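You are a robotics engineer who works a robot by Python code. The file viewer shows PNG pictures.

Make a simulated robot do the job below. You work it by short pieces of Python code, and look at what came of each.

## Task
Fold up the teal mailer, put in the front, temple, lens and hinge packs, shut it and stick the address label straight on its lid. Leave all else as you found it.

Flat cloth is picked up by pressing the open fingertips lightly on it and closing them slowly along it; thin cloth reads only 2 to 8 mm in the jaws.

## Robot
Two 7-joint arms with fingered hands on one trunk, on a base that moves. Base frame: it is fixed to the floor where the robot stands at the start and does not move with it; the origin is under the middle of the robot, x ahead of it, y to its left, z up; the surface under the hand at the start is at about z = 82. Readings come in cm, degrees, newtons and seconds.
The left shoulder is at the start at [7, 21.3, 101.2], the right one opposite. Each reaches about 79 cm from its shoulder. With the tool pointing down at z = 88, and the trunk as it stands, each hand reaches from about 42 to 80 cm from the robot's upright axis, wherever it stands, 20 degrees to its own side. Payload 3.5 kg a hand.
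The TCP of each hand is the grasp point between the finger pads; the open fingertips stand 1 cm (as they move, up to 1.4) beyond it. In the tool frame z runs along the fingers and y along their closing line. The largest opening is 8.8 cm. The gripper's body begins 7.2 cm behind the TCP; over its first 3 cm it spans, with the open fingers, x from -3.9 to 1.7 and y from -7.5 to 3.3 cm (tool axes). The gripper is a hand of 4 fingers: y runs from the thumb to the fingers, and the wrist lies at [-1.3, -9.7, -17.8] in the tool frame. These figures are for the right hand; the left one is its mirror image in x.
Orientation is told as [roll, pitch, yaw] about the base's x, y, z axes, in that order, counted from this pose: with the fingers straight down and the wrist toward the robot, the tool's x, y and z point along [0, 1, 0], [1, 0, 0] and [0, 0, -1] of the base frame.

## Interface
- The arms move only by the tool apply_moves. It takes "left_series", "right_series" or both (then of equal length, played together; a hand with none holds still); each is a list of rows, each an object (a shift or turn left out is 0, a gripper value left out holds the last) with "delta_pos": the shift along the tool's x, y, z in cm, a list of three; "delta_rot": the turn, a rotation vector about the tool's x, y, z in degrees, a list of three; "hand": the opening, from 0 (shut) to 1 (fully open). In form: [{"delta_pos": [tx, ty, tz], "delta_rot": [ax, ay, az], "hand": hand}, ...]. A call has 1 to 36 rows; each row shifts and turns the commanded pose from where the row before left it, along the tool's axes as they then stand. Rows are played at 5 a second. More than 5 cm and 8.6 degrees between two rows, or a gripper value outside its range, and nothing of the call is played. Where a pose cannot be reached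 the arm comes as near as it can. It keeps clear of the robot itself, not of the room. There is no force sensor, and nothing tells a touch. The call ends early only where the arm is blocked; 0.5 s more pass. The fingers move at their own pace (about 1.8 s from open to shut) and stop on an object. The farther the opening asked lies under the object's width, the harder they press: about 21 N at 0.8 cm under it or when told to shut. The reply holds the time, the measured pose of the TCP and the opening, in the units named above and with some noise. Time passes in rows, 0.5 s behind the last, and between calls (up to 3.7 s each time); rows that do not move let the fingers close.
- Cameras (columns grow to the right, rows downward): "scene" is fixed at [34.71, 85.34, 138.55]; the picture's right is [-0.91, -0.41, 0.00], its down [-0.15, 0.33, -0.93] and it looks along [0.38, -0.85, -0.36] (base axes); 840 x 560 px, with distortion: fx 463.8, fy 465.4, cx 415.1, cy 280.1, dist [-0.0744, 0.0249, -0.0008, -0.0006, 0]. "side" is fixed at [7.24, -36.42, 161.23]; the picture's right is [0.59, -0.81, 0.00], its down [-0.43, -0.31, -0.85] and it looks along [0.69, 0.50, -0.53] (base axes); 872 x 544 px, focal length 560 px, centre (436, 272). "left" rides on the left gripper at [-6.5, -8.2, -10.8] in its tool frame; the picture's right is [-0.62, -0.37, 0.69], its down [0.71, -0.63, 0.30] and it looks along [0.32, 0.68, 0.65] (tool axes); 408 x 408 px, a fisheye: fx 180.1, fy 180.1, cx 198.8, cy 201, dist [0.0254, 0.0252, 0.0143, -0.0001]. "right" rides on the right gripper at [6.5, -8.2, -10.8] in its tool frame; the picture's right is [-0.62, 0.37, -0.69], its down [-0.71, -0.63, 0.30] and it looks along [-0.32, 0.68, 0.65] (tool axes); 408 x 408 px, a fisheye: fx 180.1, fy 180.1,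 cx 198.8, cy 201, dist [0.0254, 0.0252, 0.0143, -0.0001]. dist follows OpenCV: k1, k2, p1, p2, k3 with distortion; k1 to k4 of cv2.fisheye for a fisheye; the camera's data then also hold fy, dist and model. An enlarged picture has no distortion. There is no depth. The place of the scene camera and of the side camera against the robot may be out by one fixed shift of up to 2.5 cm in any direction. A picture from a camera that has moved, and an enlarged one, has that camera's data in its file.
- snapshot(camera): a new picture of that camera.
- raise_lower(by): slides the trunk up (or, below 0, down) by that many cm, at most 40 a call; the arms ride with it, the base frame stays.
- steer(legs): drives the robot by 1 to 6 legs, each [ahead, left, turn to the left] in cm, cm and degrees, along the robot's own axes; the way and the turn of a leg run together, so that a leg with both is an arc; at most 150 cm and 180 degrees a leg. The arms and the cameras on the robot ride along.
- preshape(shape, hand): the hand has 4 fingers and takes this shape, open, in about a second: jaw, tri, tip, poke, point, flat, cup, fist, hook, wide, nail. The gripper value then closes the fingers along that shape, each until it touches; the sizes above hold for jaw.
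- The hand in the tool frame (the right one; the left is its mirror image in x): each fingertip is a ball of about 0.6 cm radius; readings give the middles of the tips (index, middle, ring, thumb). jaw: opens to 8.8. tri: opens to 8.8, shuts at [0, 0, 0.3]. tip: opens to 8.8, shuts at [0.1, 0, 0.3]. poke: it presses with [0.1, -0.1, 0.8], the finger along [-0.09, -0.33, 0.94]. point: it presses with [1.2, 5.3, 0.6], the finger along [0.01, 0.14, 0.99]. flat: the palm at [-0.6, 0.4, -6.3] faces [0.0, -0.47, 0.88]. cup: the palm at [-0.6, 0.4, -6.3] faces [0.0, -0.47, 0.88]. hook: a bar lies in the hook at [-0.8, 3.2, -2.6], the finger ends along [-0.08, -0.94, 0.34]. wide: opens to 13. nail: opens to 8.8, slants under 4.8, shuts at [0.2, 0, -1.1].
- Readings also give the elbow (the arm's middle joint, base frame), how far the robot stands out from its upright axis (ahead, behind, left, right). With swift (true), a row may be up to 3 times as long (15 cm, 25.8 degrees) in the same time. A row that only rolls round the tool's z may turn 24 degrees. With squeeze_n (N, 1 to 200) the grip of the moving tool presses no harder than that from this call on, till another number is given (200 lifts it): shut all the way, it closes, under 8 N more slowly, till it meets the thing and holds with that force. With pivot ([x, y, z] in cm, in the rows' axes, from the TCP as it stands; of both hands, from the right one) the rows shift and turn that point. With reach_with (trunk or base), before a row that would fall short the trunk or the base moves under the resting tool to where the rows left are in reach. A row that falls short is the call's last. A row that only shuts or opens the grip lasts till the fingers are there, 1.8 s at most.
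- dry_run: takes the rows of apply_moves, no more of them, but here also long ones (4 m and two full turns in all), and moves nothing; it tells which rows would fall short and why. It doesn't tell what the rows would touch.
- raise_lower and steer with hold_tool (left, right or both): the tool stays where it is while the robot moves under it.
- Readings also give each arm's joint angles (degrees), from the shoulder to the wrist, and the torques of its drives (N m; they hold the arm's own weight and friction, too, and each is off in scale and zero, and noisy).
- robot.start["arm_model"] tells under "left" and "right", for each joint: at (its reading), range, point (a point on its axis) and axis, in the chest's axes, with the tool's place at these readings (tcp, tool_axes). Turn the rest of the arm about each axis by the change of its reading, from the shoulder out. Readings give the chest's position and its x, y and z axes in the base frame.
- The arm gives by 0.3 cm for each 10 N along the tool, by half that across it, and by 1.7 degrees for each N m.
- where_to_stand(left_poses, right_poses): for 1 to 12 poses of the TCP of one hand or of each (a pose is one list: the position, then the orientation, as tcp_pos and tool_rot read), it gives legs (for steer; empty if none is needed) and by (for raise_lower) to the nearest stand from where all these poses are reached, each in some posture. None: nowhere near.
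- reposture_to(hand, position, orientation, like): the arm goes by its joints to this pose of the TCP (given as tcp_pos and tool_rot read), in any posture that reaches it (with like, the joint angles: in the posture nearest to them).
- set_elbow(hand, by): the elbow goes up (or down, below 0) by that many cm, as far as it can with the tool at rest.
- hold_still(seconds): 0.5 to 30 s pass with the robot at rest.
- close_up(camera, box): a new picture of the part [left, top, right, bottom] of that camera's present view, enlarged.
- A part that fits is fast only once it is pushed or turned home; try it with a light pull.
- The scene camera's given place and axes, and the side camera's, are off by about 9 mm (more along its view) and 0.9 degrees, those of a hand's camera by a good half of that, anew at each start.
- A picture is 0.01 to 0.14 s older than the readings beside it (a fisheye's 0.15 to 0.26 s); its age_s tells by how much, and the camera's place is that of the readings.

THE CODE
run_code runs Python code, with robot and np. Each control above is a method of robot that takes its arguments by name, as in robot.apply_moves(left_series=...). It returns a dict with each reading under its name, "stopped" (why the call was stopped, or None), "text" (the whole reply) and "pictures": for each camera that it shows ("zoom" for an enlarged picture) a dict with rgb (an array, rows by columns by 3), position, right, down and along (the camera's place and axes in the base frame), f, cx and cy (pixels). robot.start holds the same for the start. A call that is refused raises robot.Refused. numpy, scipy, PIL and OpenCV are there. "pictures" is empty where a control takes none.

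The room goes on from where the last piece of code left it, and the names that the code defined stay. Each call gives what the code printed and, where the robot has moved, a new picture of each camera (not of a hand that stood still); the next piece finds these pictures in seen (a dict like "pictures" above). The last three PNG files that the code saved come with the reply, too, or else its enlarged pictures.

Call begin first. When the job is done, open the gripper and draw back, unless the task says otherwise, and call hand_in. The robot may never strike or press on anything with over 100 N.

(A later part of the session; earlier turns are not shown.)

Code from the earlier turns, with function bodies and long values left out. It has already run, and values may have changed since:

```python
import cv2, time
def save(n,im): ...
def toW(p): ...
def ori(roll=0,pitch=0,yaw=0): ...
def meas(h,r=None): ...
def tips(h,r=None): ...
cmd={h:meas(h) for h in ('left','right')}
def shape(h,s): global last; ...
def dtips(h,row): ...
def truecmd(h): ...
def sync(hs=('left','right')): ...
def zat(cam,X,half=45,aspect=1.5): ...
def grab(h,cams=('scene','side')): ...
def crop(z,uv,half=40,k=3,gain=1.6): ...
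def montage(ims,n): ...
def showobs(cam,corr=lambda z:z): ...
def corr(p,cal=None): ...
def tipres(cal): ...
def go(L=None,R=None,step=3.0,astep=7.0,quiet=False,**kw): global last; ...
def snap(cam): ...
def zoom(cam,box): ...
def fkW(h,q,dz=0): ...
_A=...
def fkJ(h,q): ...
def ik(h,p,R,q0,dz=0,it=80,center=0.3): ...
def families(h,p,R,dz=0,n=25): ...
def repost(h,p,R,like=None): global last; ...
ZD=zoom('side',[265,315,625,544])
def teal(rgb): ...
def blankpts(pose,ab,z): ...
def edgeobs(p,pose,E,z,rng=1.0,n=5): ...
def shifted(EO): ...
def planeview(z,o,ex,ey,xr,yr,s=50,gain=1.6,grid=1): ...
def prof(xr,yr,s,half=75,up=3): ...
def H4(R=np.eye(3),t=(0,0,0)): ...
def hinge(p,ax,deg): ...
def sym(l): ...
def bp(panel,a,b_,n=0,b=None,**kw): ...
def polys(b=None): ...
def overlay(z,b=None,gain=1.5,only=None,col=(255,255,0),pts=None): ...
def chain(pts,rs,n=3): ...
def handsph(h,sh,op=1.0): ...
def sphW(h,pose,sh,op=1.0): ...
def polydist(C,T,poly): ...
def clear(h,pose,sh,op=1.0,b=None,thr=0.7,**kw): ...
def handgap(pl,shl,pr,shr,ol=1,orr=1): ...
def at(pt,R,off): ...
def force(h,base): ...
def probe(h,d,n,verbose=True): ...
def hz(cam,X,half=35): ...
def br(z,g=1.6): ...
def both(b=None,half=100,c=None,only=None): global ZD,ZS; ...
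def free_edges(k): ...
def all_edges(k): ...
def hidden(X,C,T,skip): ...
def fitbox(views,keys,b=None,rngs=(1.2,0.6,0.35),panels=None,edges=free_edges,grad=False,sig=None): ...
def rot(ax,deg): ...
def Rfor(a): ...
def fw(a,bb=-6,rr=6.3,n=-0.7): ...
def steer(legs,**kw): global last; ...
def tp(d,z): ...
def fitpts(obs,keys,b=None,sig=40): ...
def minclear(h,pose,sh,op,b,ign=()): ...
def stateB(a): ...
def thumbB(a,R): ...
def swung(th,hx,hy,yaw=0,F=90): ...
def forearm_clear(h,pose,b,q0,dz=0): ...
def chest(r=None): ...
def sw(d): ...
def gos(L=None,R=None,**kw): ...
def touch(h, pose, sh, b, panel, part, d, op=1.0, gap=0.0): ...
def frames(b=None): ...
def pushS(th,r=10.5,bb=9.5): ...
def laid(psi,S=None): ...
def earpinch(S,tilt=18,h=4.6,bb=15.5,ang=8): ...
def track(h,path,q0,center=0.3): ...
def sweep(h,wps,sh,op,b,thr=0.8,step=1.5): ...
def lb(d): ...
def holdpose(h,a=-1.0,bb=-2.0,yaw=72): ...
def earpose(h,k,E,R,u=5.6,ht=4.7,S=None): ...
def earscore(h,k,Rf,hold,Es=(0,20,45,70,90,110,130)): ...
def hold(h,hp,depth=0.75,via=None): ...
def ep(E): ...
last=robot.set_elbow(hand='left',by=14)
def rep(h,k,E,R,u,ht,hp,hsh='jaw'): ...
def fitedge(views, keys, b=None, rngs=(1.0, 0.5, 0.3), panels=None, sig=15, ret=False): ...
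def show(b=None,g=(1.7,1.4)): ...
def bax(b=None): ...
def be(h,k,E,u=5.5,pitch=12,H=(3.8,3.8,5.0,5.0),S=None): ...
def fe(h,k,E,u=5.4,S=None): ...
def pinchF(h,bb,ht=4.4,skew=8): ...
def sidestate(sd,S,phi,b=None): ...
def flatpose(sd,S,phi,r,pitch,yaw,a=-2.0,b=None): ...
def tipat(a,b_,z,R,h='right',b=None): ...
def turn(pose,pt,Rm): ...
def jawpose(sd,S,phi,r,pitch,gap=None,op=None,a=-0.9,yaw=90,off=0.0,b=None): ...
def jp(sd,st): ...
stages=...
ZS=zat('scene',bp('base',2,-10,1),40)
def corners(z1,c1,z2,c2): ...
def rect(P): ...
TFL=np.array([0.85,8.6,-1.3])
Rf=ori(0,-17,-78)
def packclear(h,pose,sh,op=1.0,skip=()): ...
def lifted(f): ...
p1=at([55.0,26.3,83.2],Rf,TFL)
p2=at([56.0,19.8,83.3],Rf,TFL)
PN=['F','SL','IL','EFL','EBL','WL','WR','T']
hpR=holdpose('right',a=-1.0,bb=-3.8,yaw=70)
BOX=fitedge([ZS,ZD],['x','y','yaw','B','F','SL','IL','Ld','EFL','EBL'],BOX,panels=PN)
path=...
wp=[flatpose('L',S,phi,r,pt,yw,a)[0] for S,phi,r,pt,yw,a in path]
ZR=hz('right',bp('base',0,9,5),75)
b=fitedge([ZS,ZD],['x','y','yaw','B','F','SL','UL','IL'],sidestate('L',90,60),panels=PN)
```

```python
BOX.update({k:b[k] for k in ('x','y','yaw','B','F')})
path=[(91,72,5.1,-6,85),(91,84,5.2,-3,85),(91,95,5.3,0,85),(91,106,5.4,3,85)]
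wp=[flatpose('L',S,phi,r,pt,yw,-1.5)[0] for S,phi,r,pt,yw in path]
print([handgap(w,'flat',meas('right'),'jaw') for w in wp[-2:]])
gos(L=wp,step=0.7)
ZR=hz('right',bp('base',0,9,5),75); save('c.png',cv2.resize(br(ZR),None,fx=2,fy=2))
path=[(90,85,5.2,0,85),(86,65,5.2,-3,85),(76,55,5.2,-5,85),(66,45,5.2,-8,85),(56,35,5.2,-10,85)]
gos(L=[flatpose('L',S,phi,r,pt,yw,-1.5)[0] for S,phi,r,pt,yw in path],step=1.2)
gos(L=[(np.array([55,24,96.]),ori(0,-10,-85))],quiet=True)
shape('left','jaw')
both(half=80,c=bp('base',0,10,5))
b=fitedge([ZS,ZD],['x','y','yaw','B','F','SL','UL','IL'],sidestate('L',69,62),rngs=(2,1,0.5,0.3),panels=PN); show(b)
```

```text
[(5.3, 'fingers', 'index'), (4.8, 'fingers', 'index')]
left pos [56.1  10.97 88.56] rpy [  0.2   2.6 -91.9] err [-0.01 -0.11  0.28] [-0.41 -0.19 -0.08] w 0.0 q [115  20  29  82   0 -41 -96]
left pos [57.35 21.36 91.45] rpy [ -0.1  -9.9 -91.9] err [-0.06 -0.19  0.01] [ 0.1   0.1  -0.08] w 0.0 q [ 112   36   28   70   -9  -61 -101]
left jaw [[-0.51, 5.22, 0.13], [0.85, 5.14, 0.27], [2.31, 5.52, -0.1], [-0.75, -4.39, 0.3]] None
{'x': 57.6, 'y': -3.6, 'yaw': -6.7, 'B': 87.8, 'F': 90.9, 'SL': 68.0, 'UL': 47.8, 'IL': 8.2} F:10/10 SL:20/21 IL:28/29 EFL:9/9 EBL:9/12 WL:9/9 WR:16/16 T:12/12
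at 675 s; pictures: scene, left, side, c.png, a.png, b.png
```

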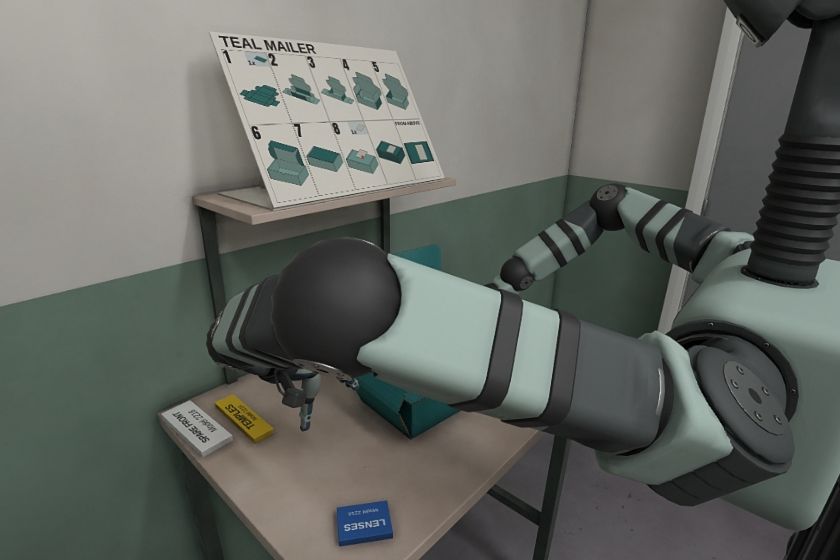

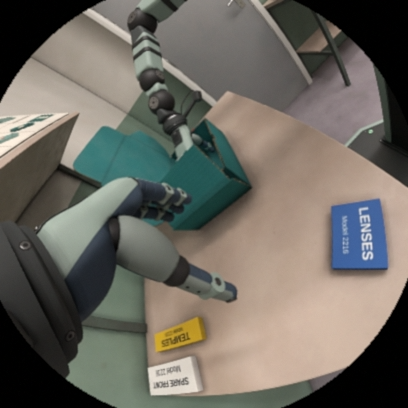

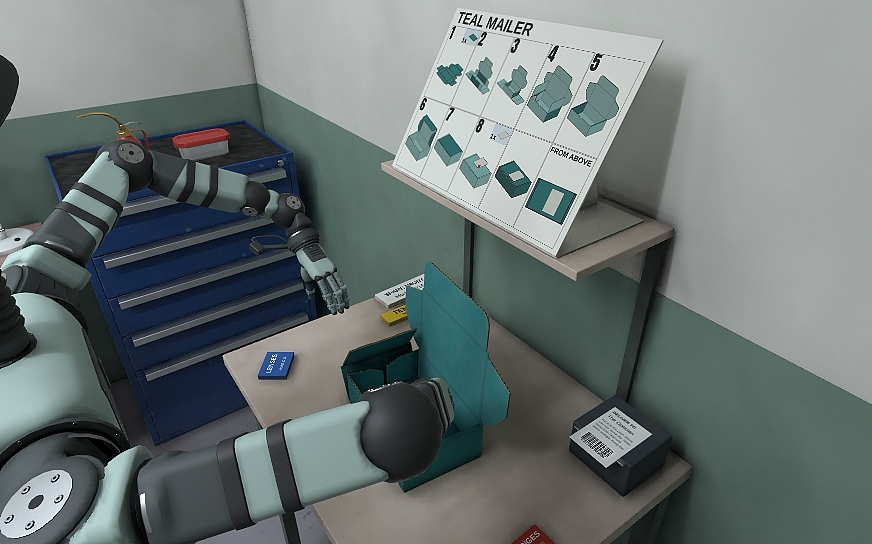

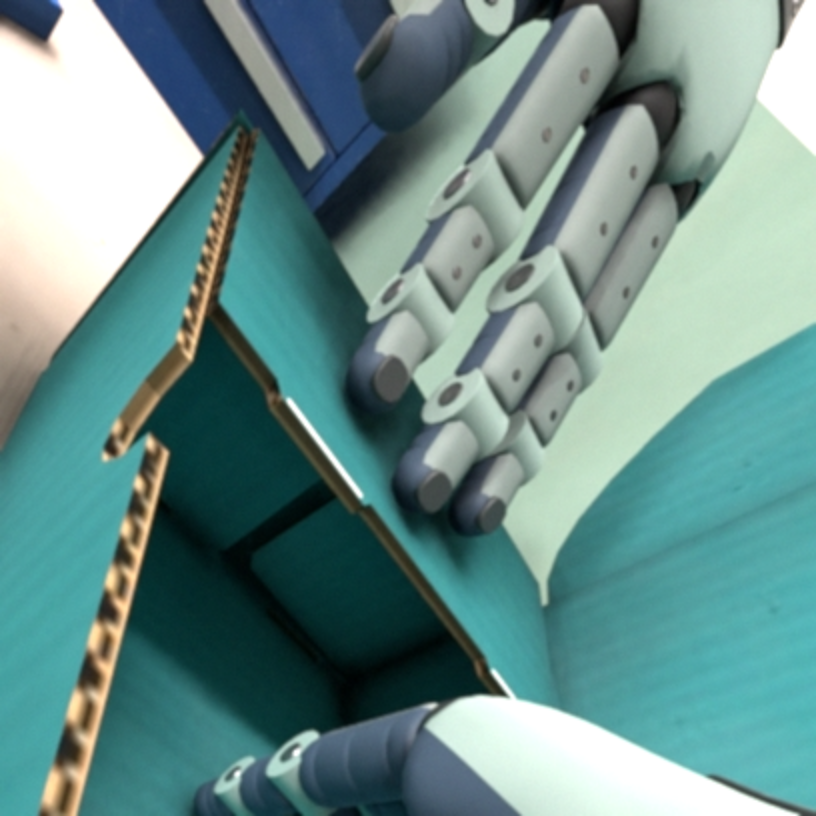

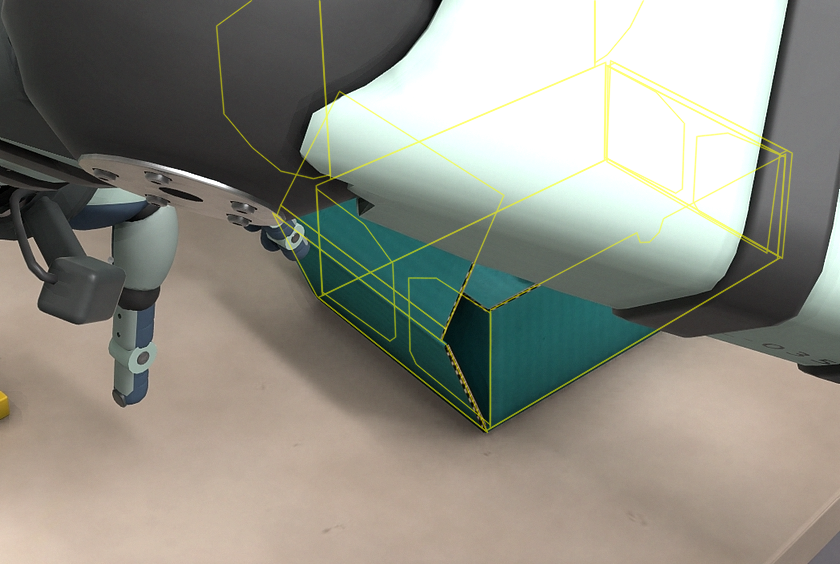

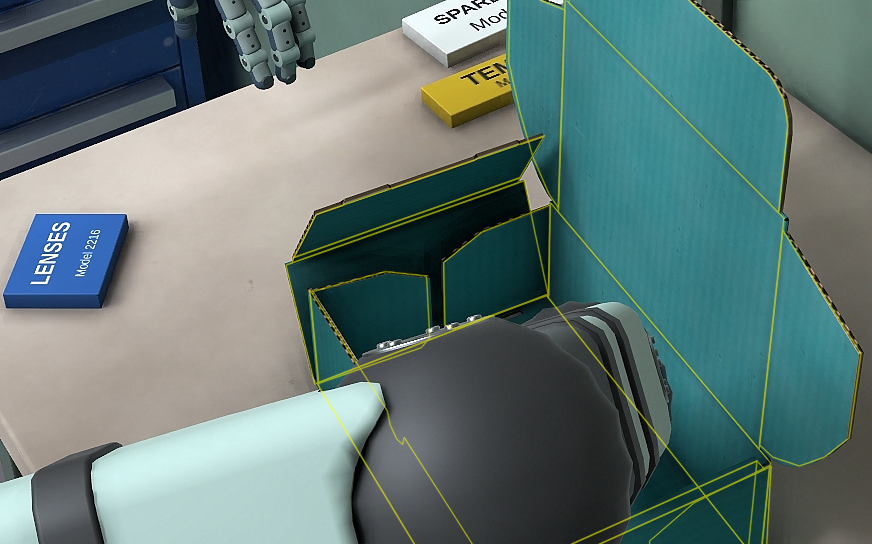

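```python
BOX=b
stages[0]=(68,56,5.2,-22,None,0.85,1.2); stages[1]=(71,57,5.2,-22,None,0.85,0); stages[2]=(82,64,5.2,-22,None,0.85,0)
W=[jp('L',st)[0] for st in stages]
print([handgap(w,'jaw',meas('right'),'jaw',w[2],1)[0] for w in W])
gos(L=[(W[0][0]+[0,2,3],W[0][1],0.85),W[0]],step=2.5,quiet=True)
gos(L=W[1:8],step=0.5,astep=3); print(last['left_fingertips'],W[7][2])
ZR=hz('right',bp('base',0,9,5),75); save('a.png',cv2.resize(br(ZR),None,fx=2,fy=2))
```

```text
[13.8, 12.0, 9.2, 6.7, 5.6, 4.8, 4.4, 4.8, 5.3, 5.7, 6.2, 6.7]
left pos [57.94  6.17 87.34] rpy [ -0.1  -5.  -96.9] err [ 0.14 -0.06  0.12] [ 0.01  0.1  -0.24] w 4.4 q [105  16  35  69  -6 -48 -96]
[[-0.47, 2.82, 0.29], [0.83, 3.01, 0.36], [2.34, 2.47, -0.05], [-0.01, -2.76, 0.3]] 0.5203245808992959
at 686 s; pictures: scene, left, side, a.png
```

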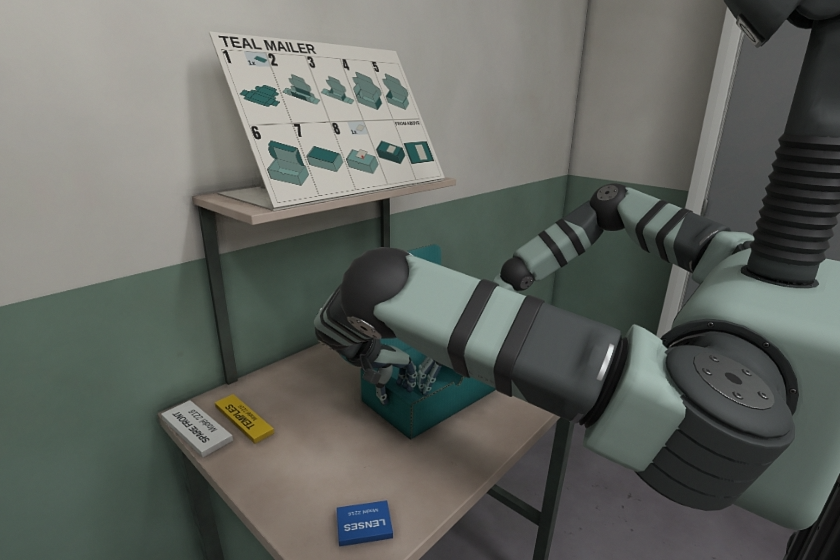

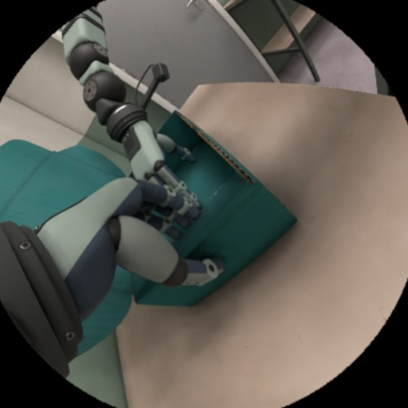

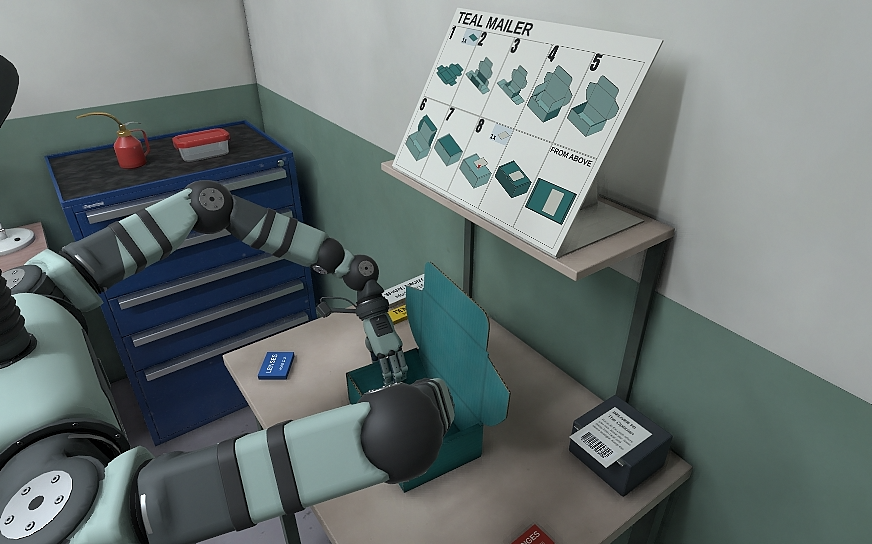

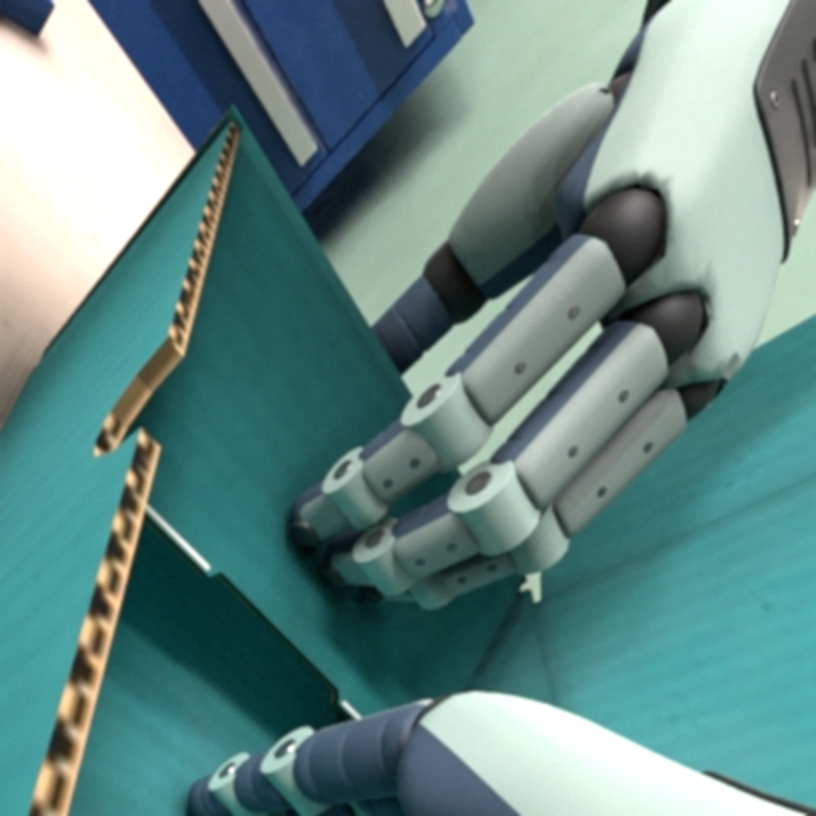

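```python
ea,eb=bax()
gos(L=W[8:11],step=0.3,astep=2,squeeze_n=12); print(last['left_fingertips'],W[10][2])
ZR=hz('right',bp('base',1,10,2),50); save('a.png',cv2.resize(br(ZR,1.8),None,fx=2,fy=2))
pf=(W[11][0]+[0,0,0.25],W[11][1])
gos(L=[pf+(0.05,),(None,None,0.0)],step=0.2,astep=2,squeeze_n=12); print(last['left_fingertips'])
th=tips('left')[3]; ps=turn(cmd['left'],th,rot(ea,-7)); ps=(ps[0]+[0,0,0.1],ps[1])
go(L=[ps,(None,None,0.0)],step=0.1,astep=1.5); print(last['left_fingertips'])
ZR=hz('right',bp('base',1,10,2),50); save('b.png',cv2.resize(br(ZR,1.8),None,fx=2,fy=2))
```

```text
left pos [57.92  7.49 85.57] rpy [ -0.2   0.2 -96.8] err [-0.03 -0.02  0.2 ] [ 0.22  0.18 -0.14] w 2.7 q [106  14  31  68  -4 -47 -97]
[[-0.5, 1.78, 0.27], [0.87, 1.99, 0.21], [2.25, 1.87, 0.03], [0.01, -1.44, 0.09]] 0.18613865765661144
left pos [57.97  7.56 85.73] rpy [ -0.2  -0.1 -96.9] err [-0.03 -0.36  0.26] [-0.08  0.21 -0.24] w 2.22 q [106  14  31  68  -4 -47 -97]
[[-0.47, 1.69, 0.21], [0.91, 1.82, 0.37], [2.33, 1.65, 0.01], [-0.02, -1.33, 0.17]]
left pos [57.97  7.79 85.56] rpy [  0.   -7.  -96.8] err [-0.03 -0.13 -0.13] [ 0.   -0.   -0.14] w 2.19 q [102  19  34  67  -8 -49 -97]
[[-0.54, 1.8, 0.3], [0.91, 1.82, 0.37], [2.38, 1.88, -0.03], [-0.06, -1.21, 0.08]]
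at 695 s; pictures: scene, left, side, a.png, b.png
```

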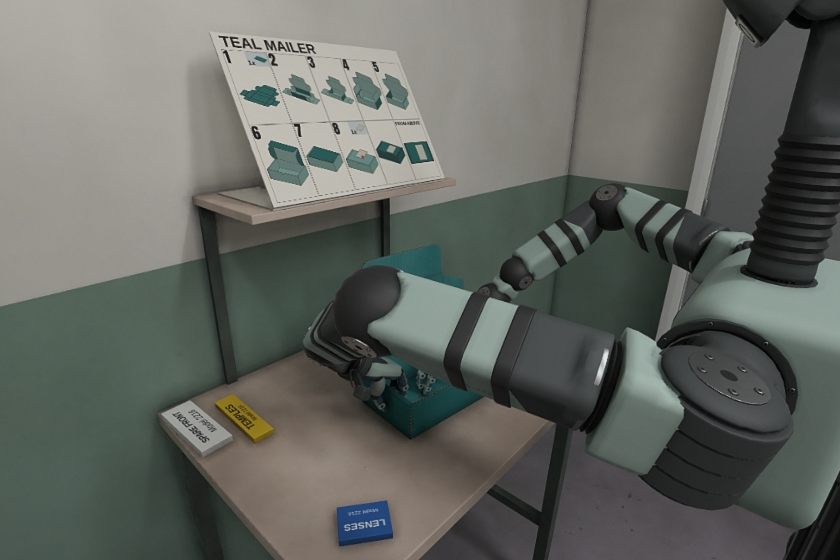

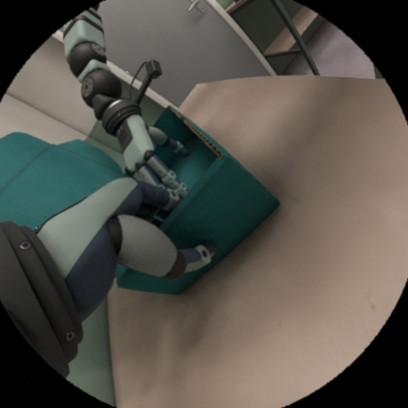

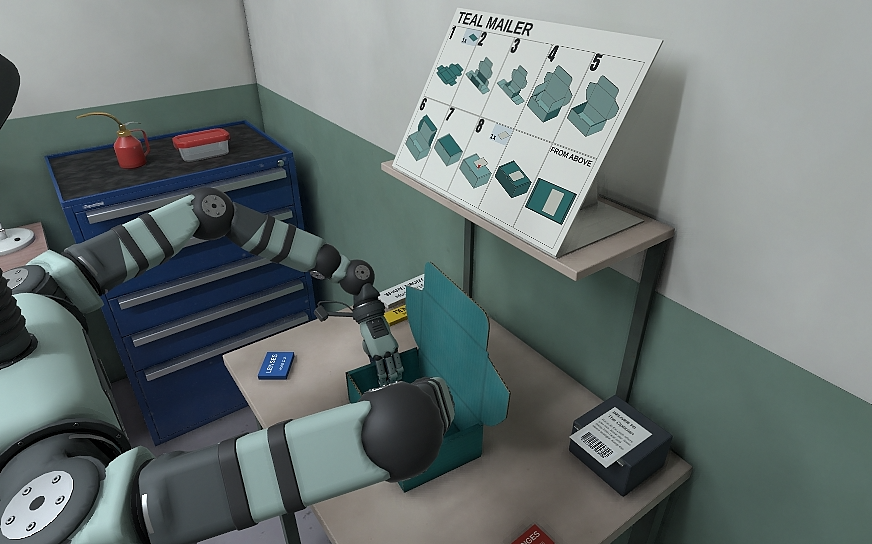

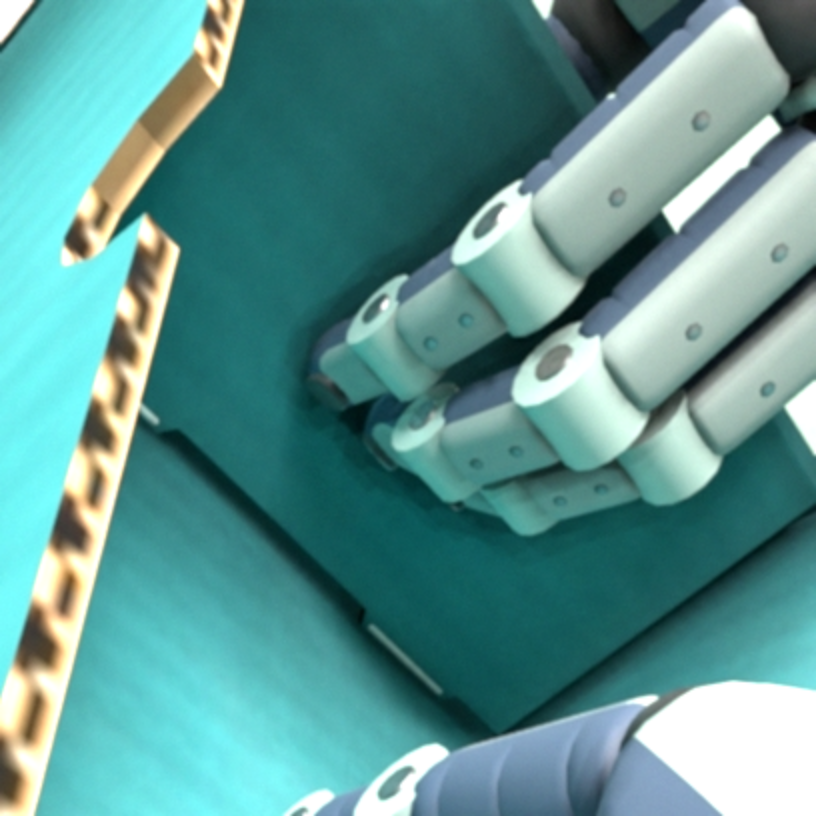

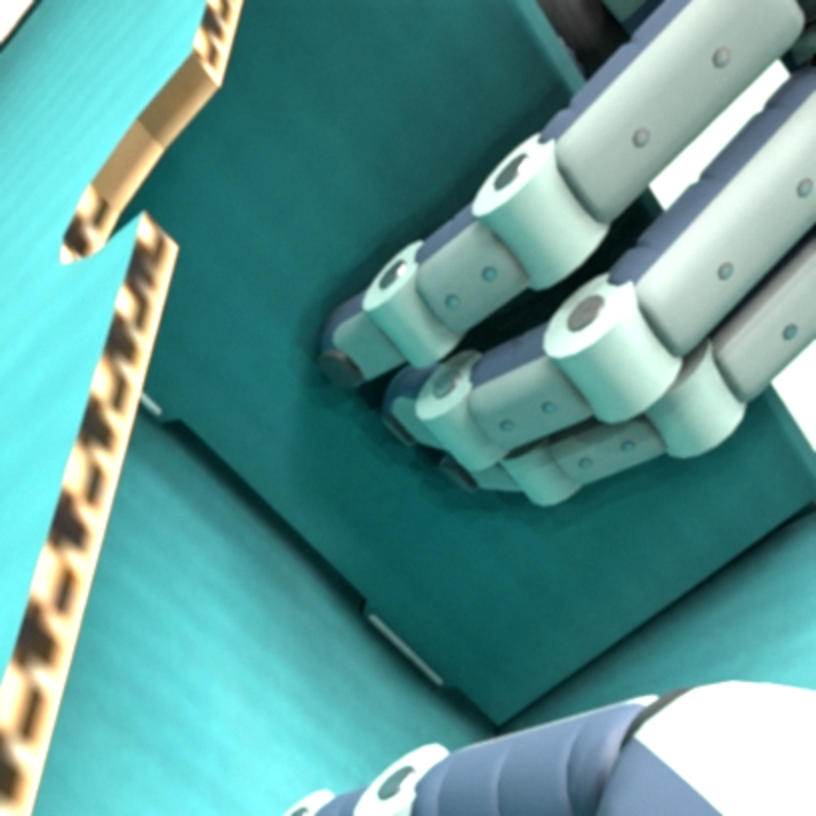

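```python
go(L=[(cmd['left'][0]+[0,0,0.15],None,0.0),(None,None,0.0)],squeeze_n=200,step=0.1); print(last['left_fingertips'])
ZR=hz('right',bp('base',1,10,2),50); save('b.png',cv2.resize(br(ZR,1.8),None,fx=2,fy=2))
ZS=zat('scene',bp('base',-2,11,4),45); save('a.png',br(ZS,1.8))
```

```text
left pos [58.05  7.76 85.59] rpy [  0.   -6.8 -96.6] err [ 0.06 -0.16 -0.25] [ 0.2  -0.02  0.06] w 1.75 q [102  19  34  67  -8 -49 -97]
[[-0.58, 1.35, 0.26], [0.92, 1.5, 0.14], [2.18, 1.46, -0.08], [-0.01, -1.16, 0.18]]
at 699 s; pictures: scene, left, side, b.png, a.png
```

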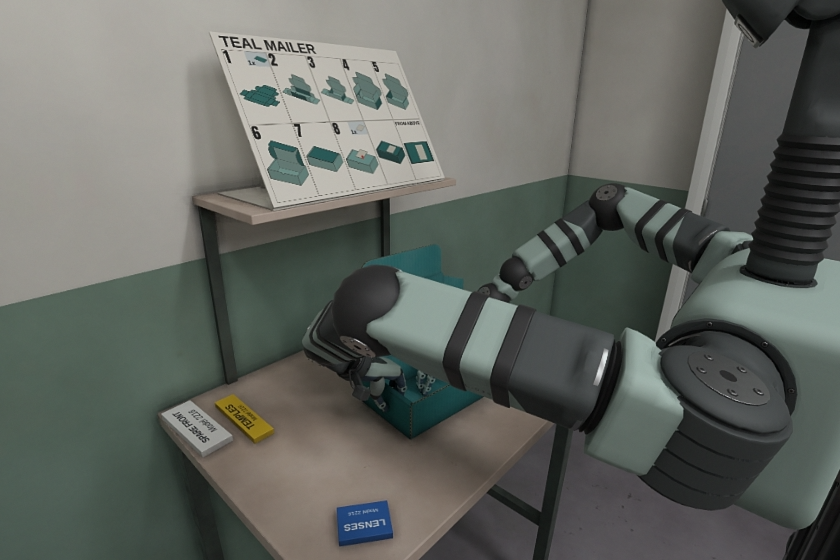

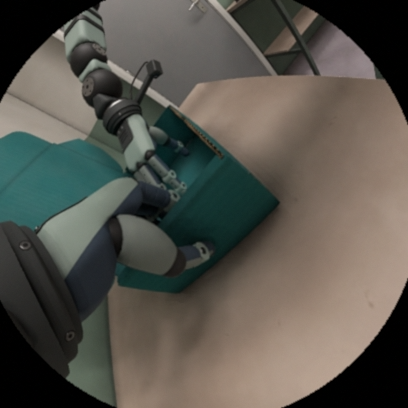

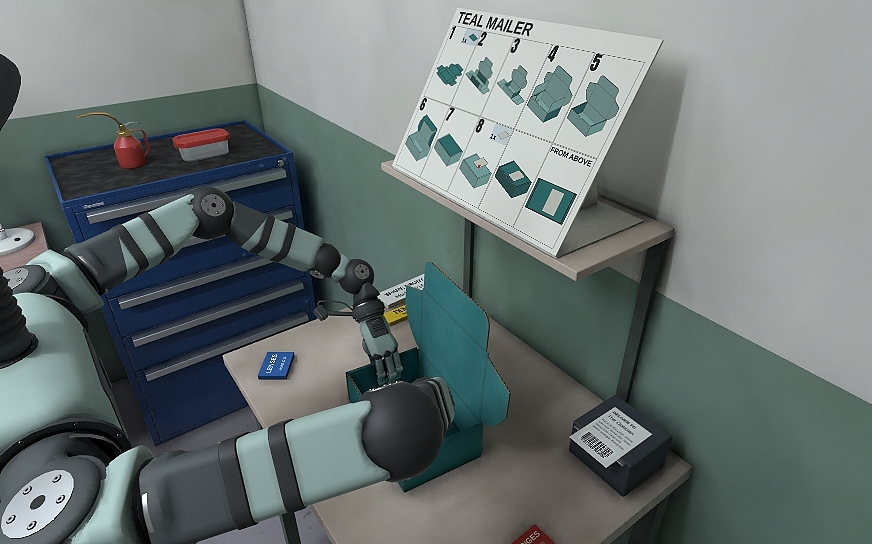

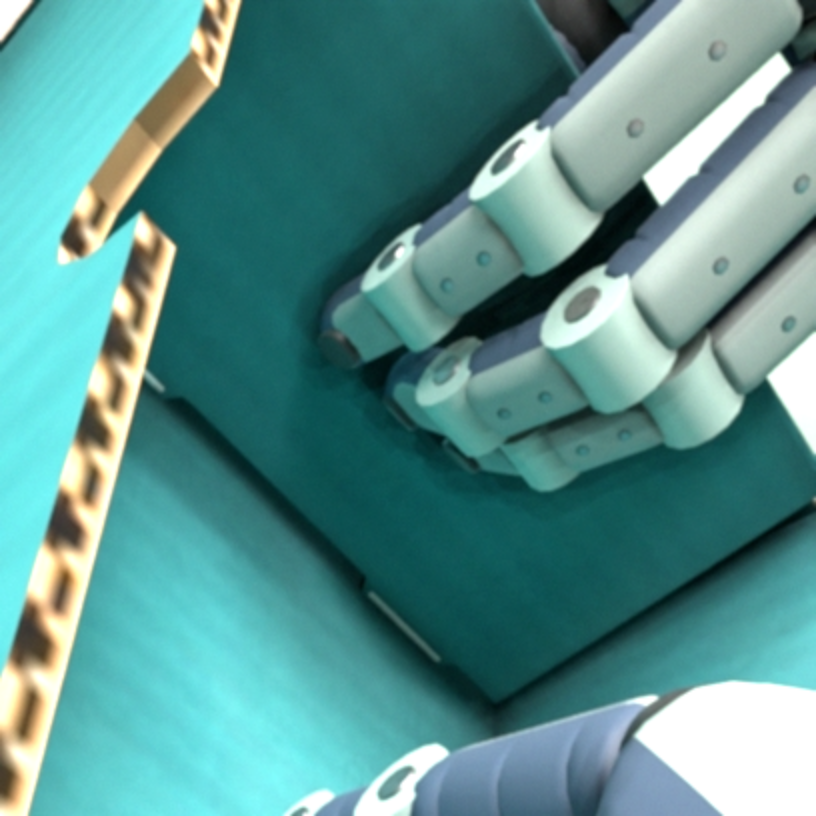

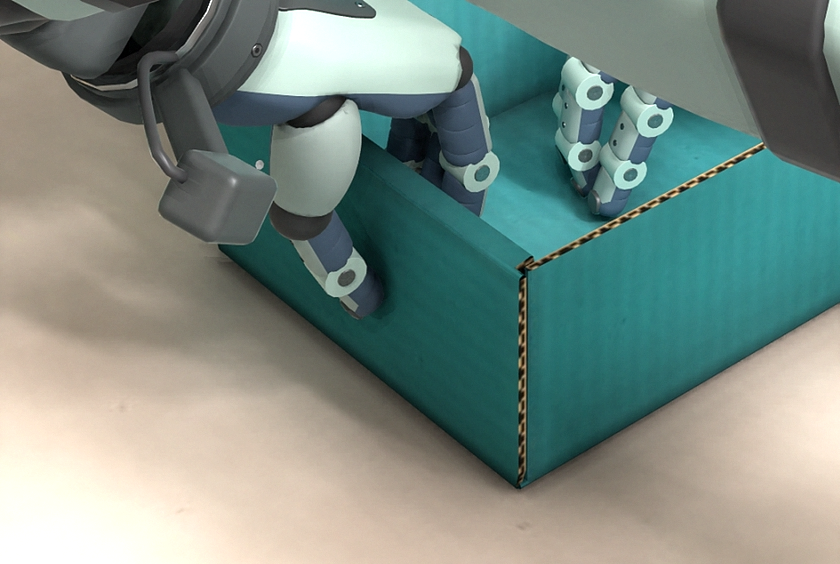

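```python
for k in range(2):
    th=tips('left')[3]; ps=turn(cmd['left'],th,rot(ea,-3.5))
    go(L=[ps+(0.0,),(None,None,0.0)],step=0.1,astep=1.2); print(last['left_fingertips'])
    if last['left_grip_width']<1.0: break
ZR=hz('right',bp('base',1,10,2),50); save('b.png',cv2.resize(br(ZR,1.8),None,fx=2,fy=2))
```

```text
left pos [58.28  7.98 85.83] rpy [  0.3 -10.4 -96.5] err [ 0.28  0.02 -0.07] [ 0.07 -0.3   0.22] w 0.81 q [100  20  36  65 -10 -51 -98]
[[-1.1, 0.69, 0.2], [0.79, 0.95, 0.11], [2.2, 1.08, -0.04], [-0.16, -0.79, 0.21]]
at 703 s; pictures: scene, left, side, b.png
```

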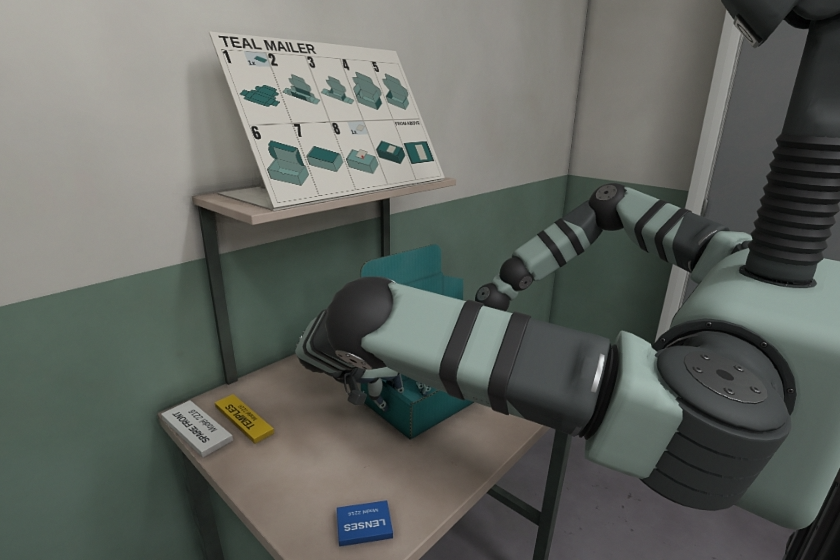

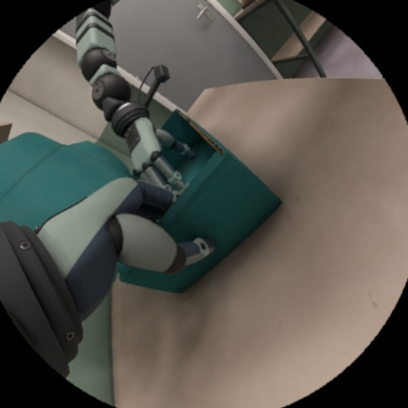

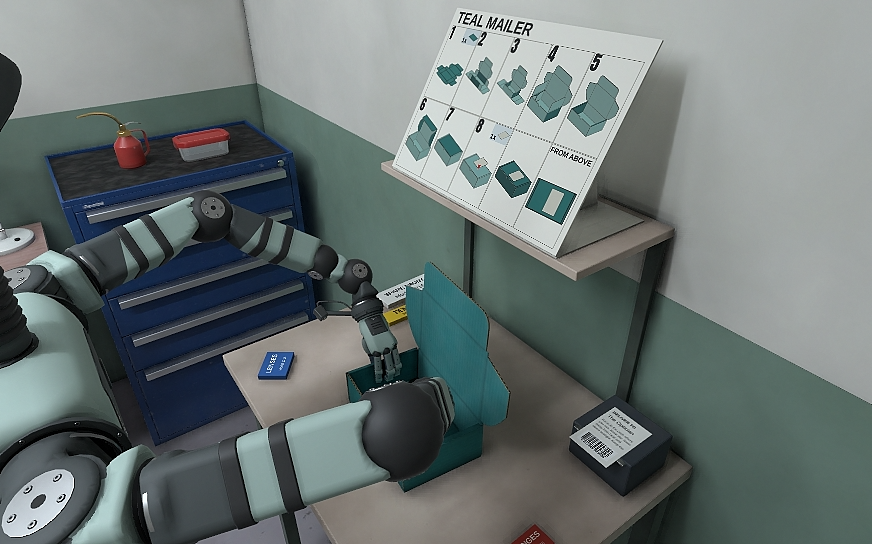

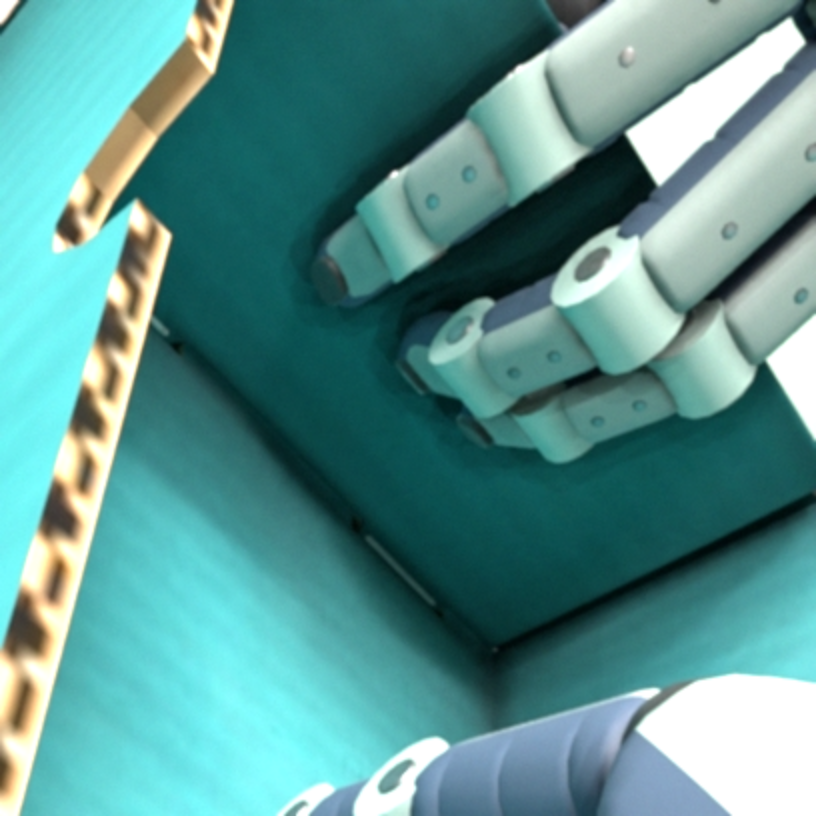

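```python
th=tips('left')[3]; ps=turn(cmd['left'],th,rot(ea,6)); ps=(ps[0]-[0,0,0.3],ps[1])
go(L=[ps+(0.0,),(None,None,0.0)],step=0.1,astep=1.5)
go(L=[(None,None,0.16),(None,None,0.16),(None,None,0.3),(None,None,0.5),(None,None,0.5)],quiet=True)
gos(L=[(cmd['left'][0]+[0,0,8],None),(np.array([52,24,97.]),ori(0,0,-60),1.0)],step=2.5)
ZR=hz('right',bp('base',1,10,2),50); save('c.png',cv2.resize(br(ZR,1.8),None,fx=2,fy=2))
BOX=sidestate('L',90,180)
pr=cmd['right']
gos(R=[(pr[0]+[0,0,2],pr[1]),(pr[0]+[-0.5,0,11.5],pr[1]),(np.array([46,-31,95.]),ori(0,0,50))])
both(half=75)
PN=['F','SL','SR','WL','WR','T','Ld']
BOX=fitedge([ZS,ZD],['x','y','yaw','B','F','Ld','SL','SR'],BOX,panels=PN); save('a.png',br(ZS,1.7)); save('b.png',br(ZD,1.6))
```

```text
left pos [58.01  8.02 85.76] rpy [  0.   -4.4 -96.9] err [0.02 0.1  0.25] [ 0.1  -0.01 -0.24] w 0.69 q [104  17  33  67  -7 -49 -97]
left pos [52.04 24.13 97.06] rpy [ -0.2  -0.1 -60.1] err [0.04 0.13 0.06] [-0.19  0.12 -0.1 ] w 7.03 q [141  48  22 105  16 -29 -87]
right pos [ 45.82 -30.93  94.73] rpy [ 0.2  0.  50.1] err [-0.18  0.07 -0.27] [0.13 0.15 0.1 ] w 8.07 q [155  76  21 117  43 -18 -98]
{'x': 57.6, 'y': -3.6, 'yaw': -7.1, 'B': 88.5, 'F': 90.9, 'Ld': -2.0, 'SL': 90.4, 'SR': 91.2} F:33/33 SL:20/20 WL:3/5 SR:11/11 WR:20/20 T:5/5
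at 718 s; pictures: scene, right, left, side, c.png, a.png, b.png
```

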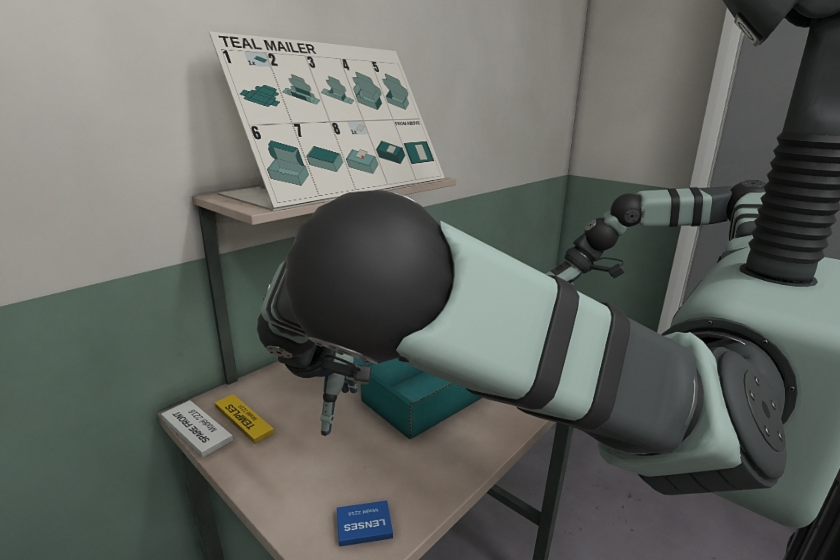

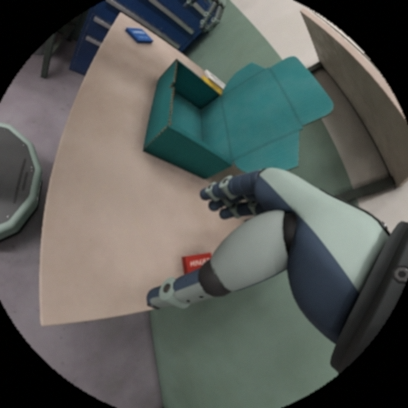

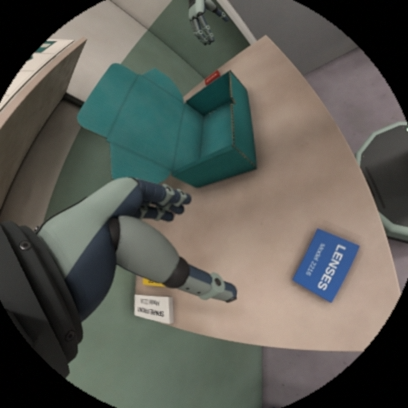

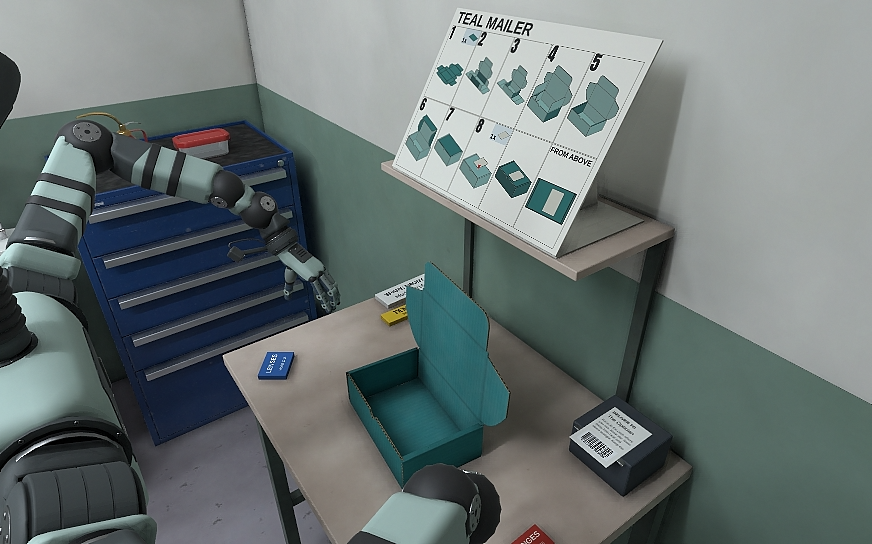

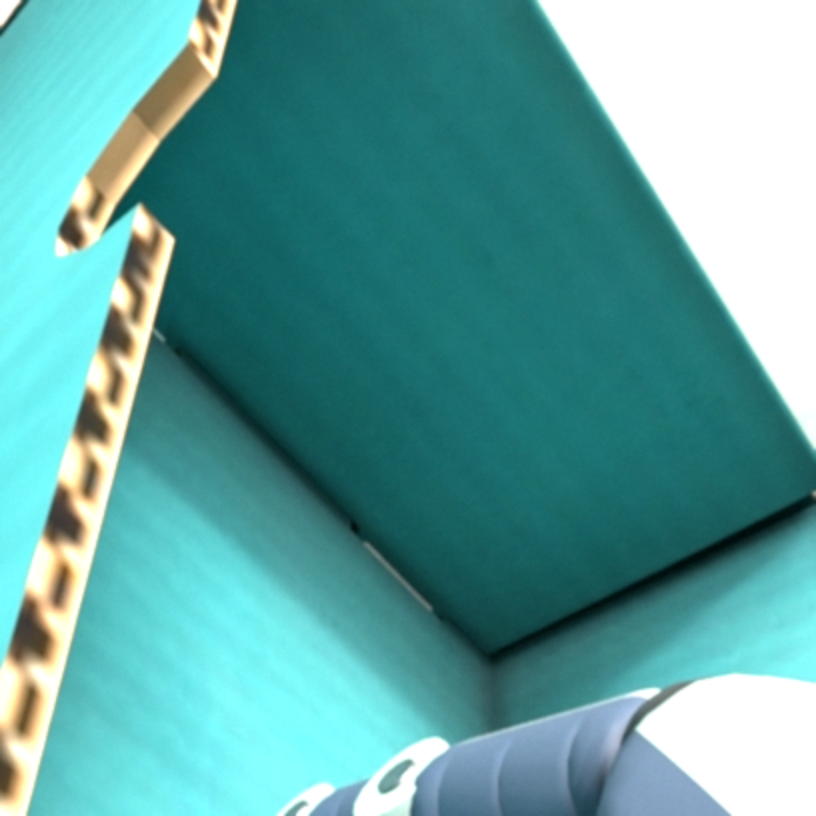

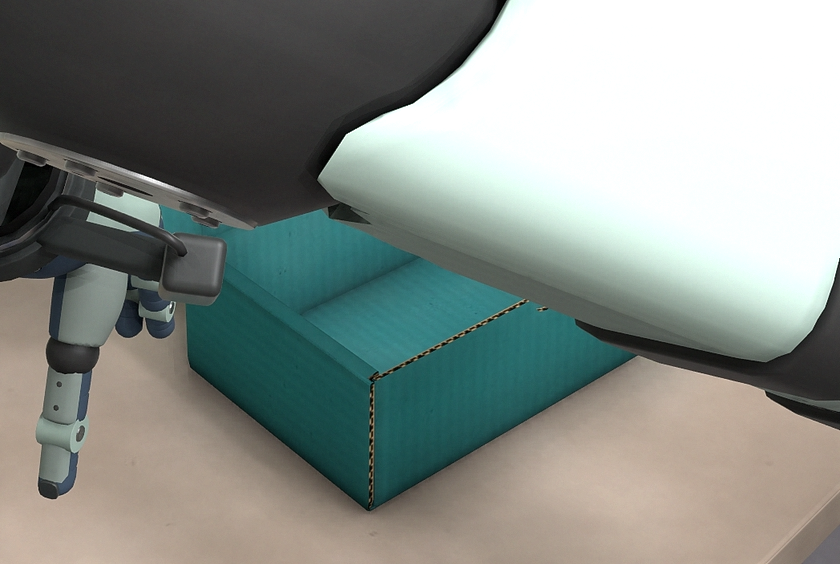

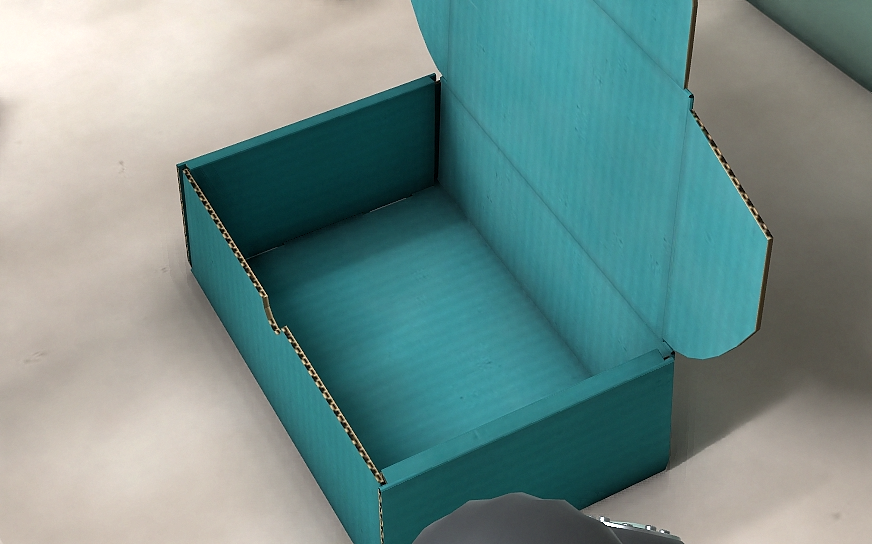

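```python
print(_A['left'][3]); print(toW(last['chest position']),last['stands out'])
s=snap('scene'); 
z=zoom('scene',[480,240,840,480]); save('a.png',br(z,1.4))
zr=hz('right',[15,0,15],110); save('b.png',cv2.resize(br(zr,1.4),None,fx=2,fy=2))
zl=hz('left',[25,15,25],110); save('c.png',cv2.resize(br(zl,1.4),None,fx=2,fy=2))
```

```text
[[ -66.  170.]
 [ -23.  147.]
 [-147.  147.]
 [   2.  144.]
 [ -84.   84.]
 [-115.  115.]
 [-172.  172.]]
[  3.1   -0.18 115.01] [54.9, 26.5, 50.1, 56.9]
at 723 s; pictures: a.png, b.png, c.png
```

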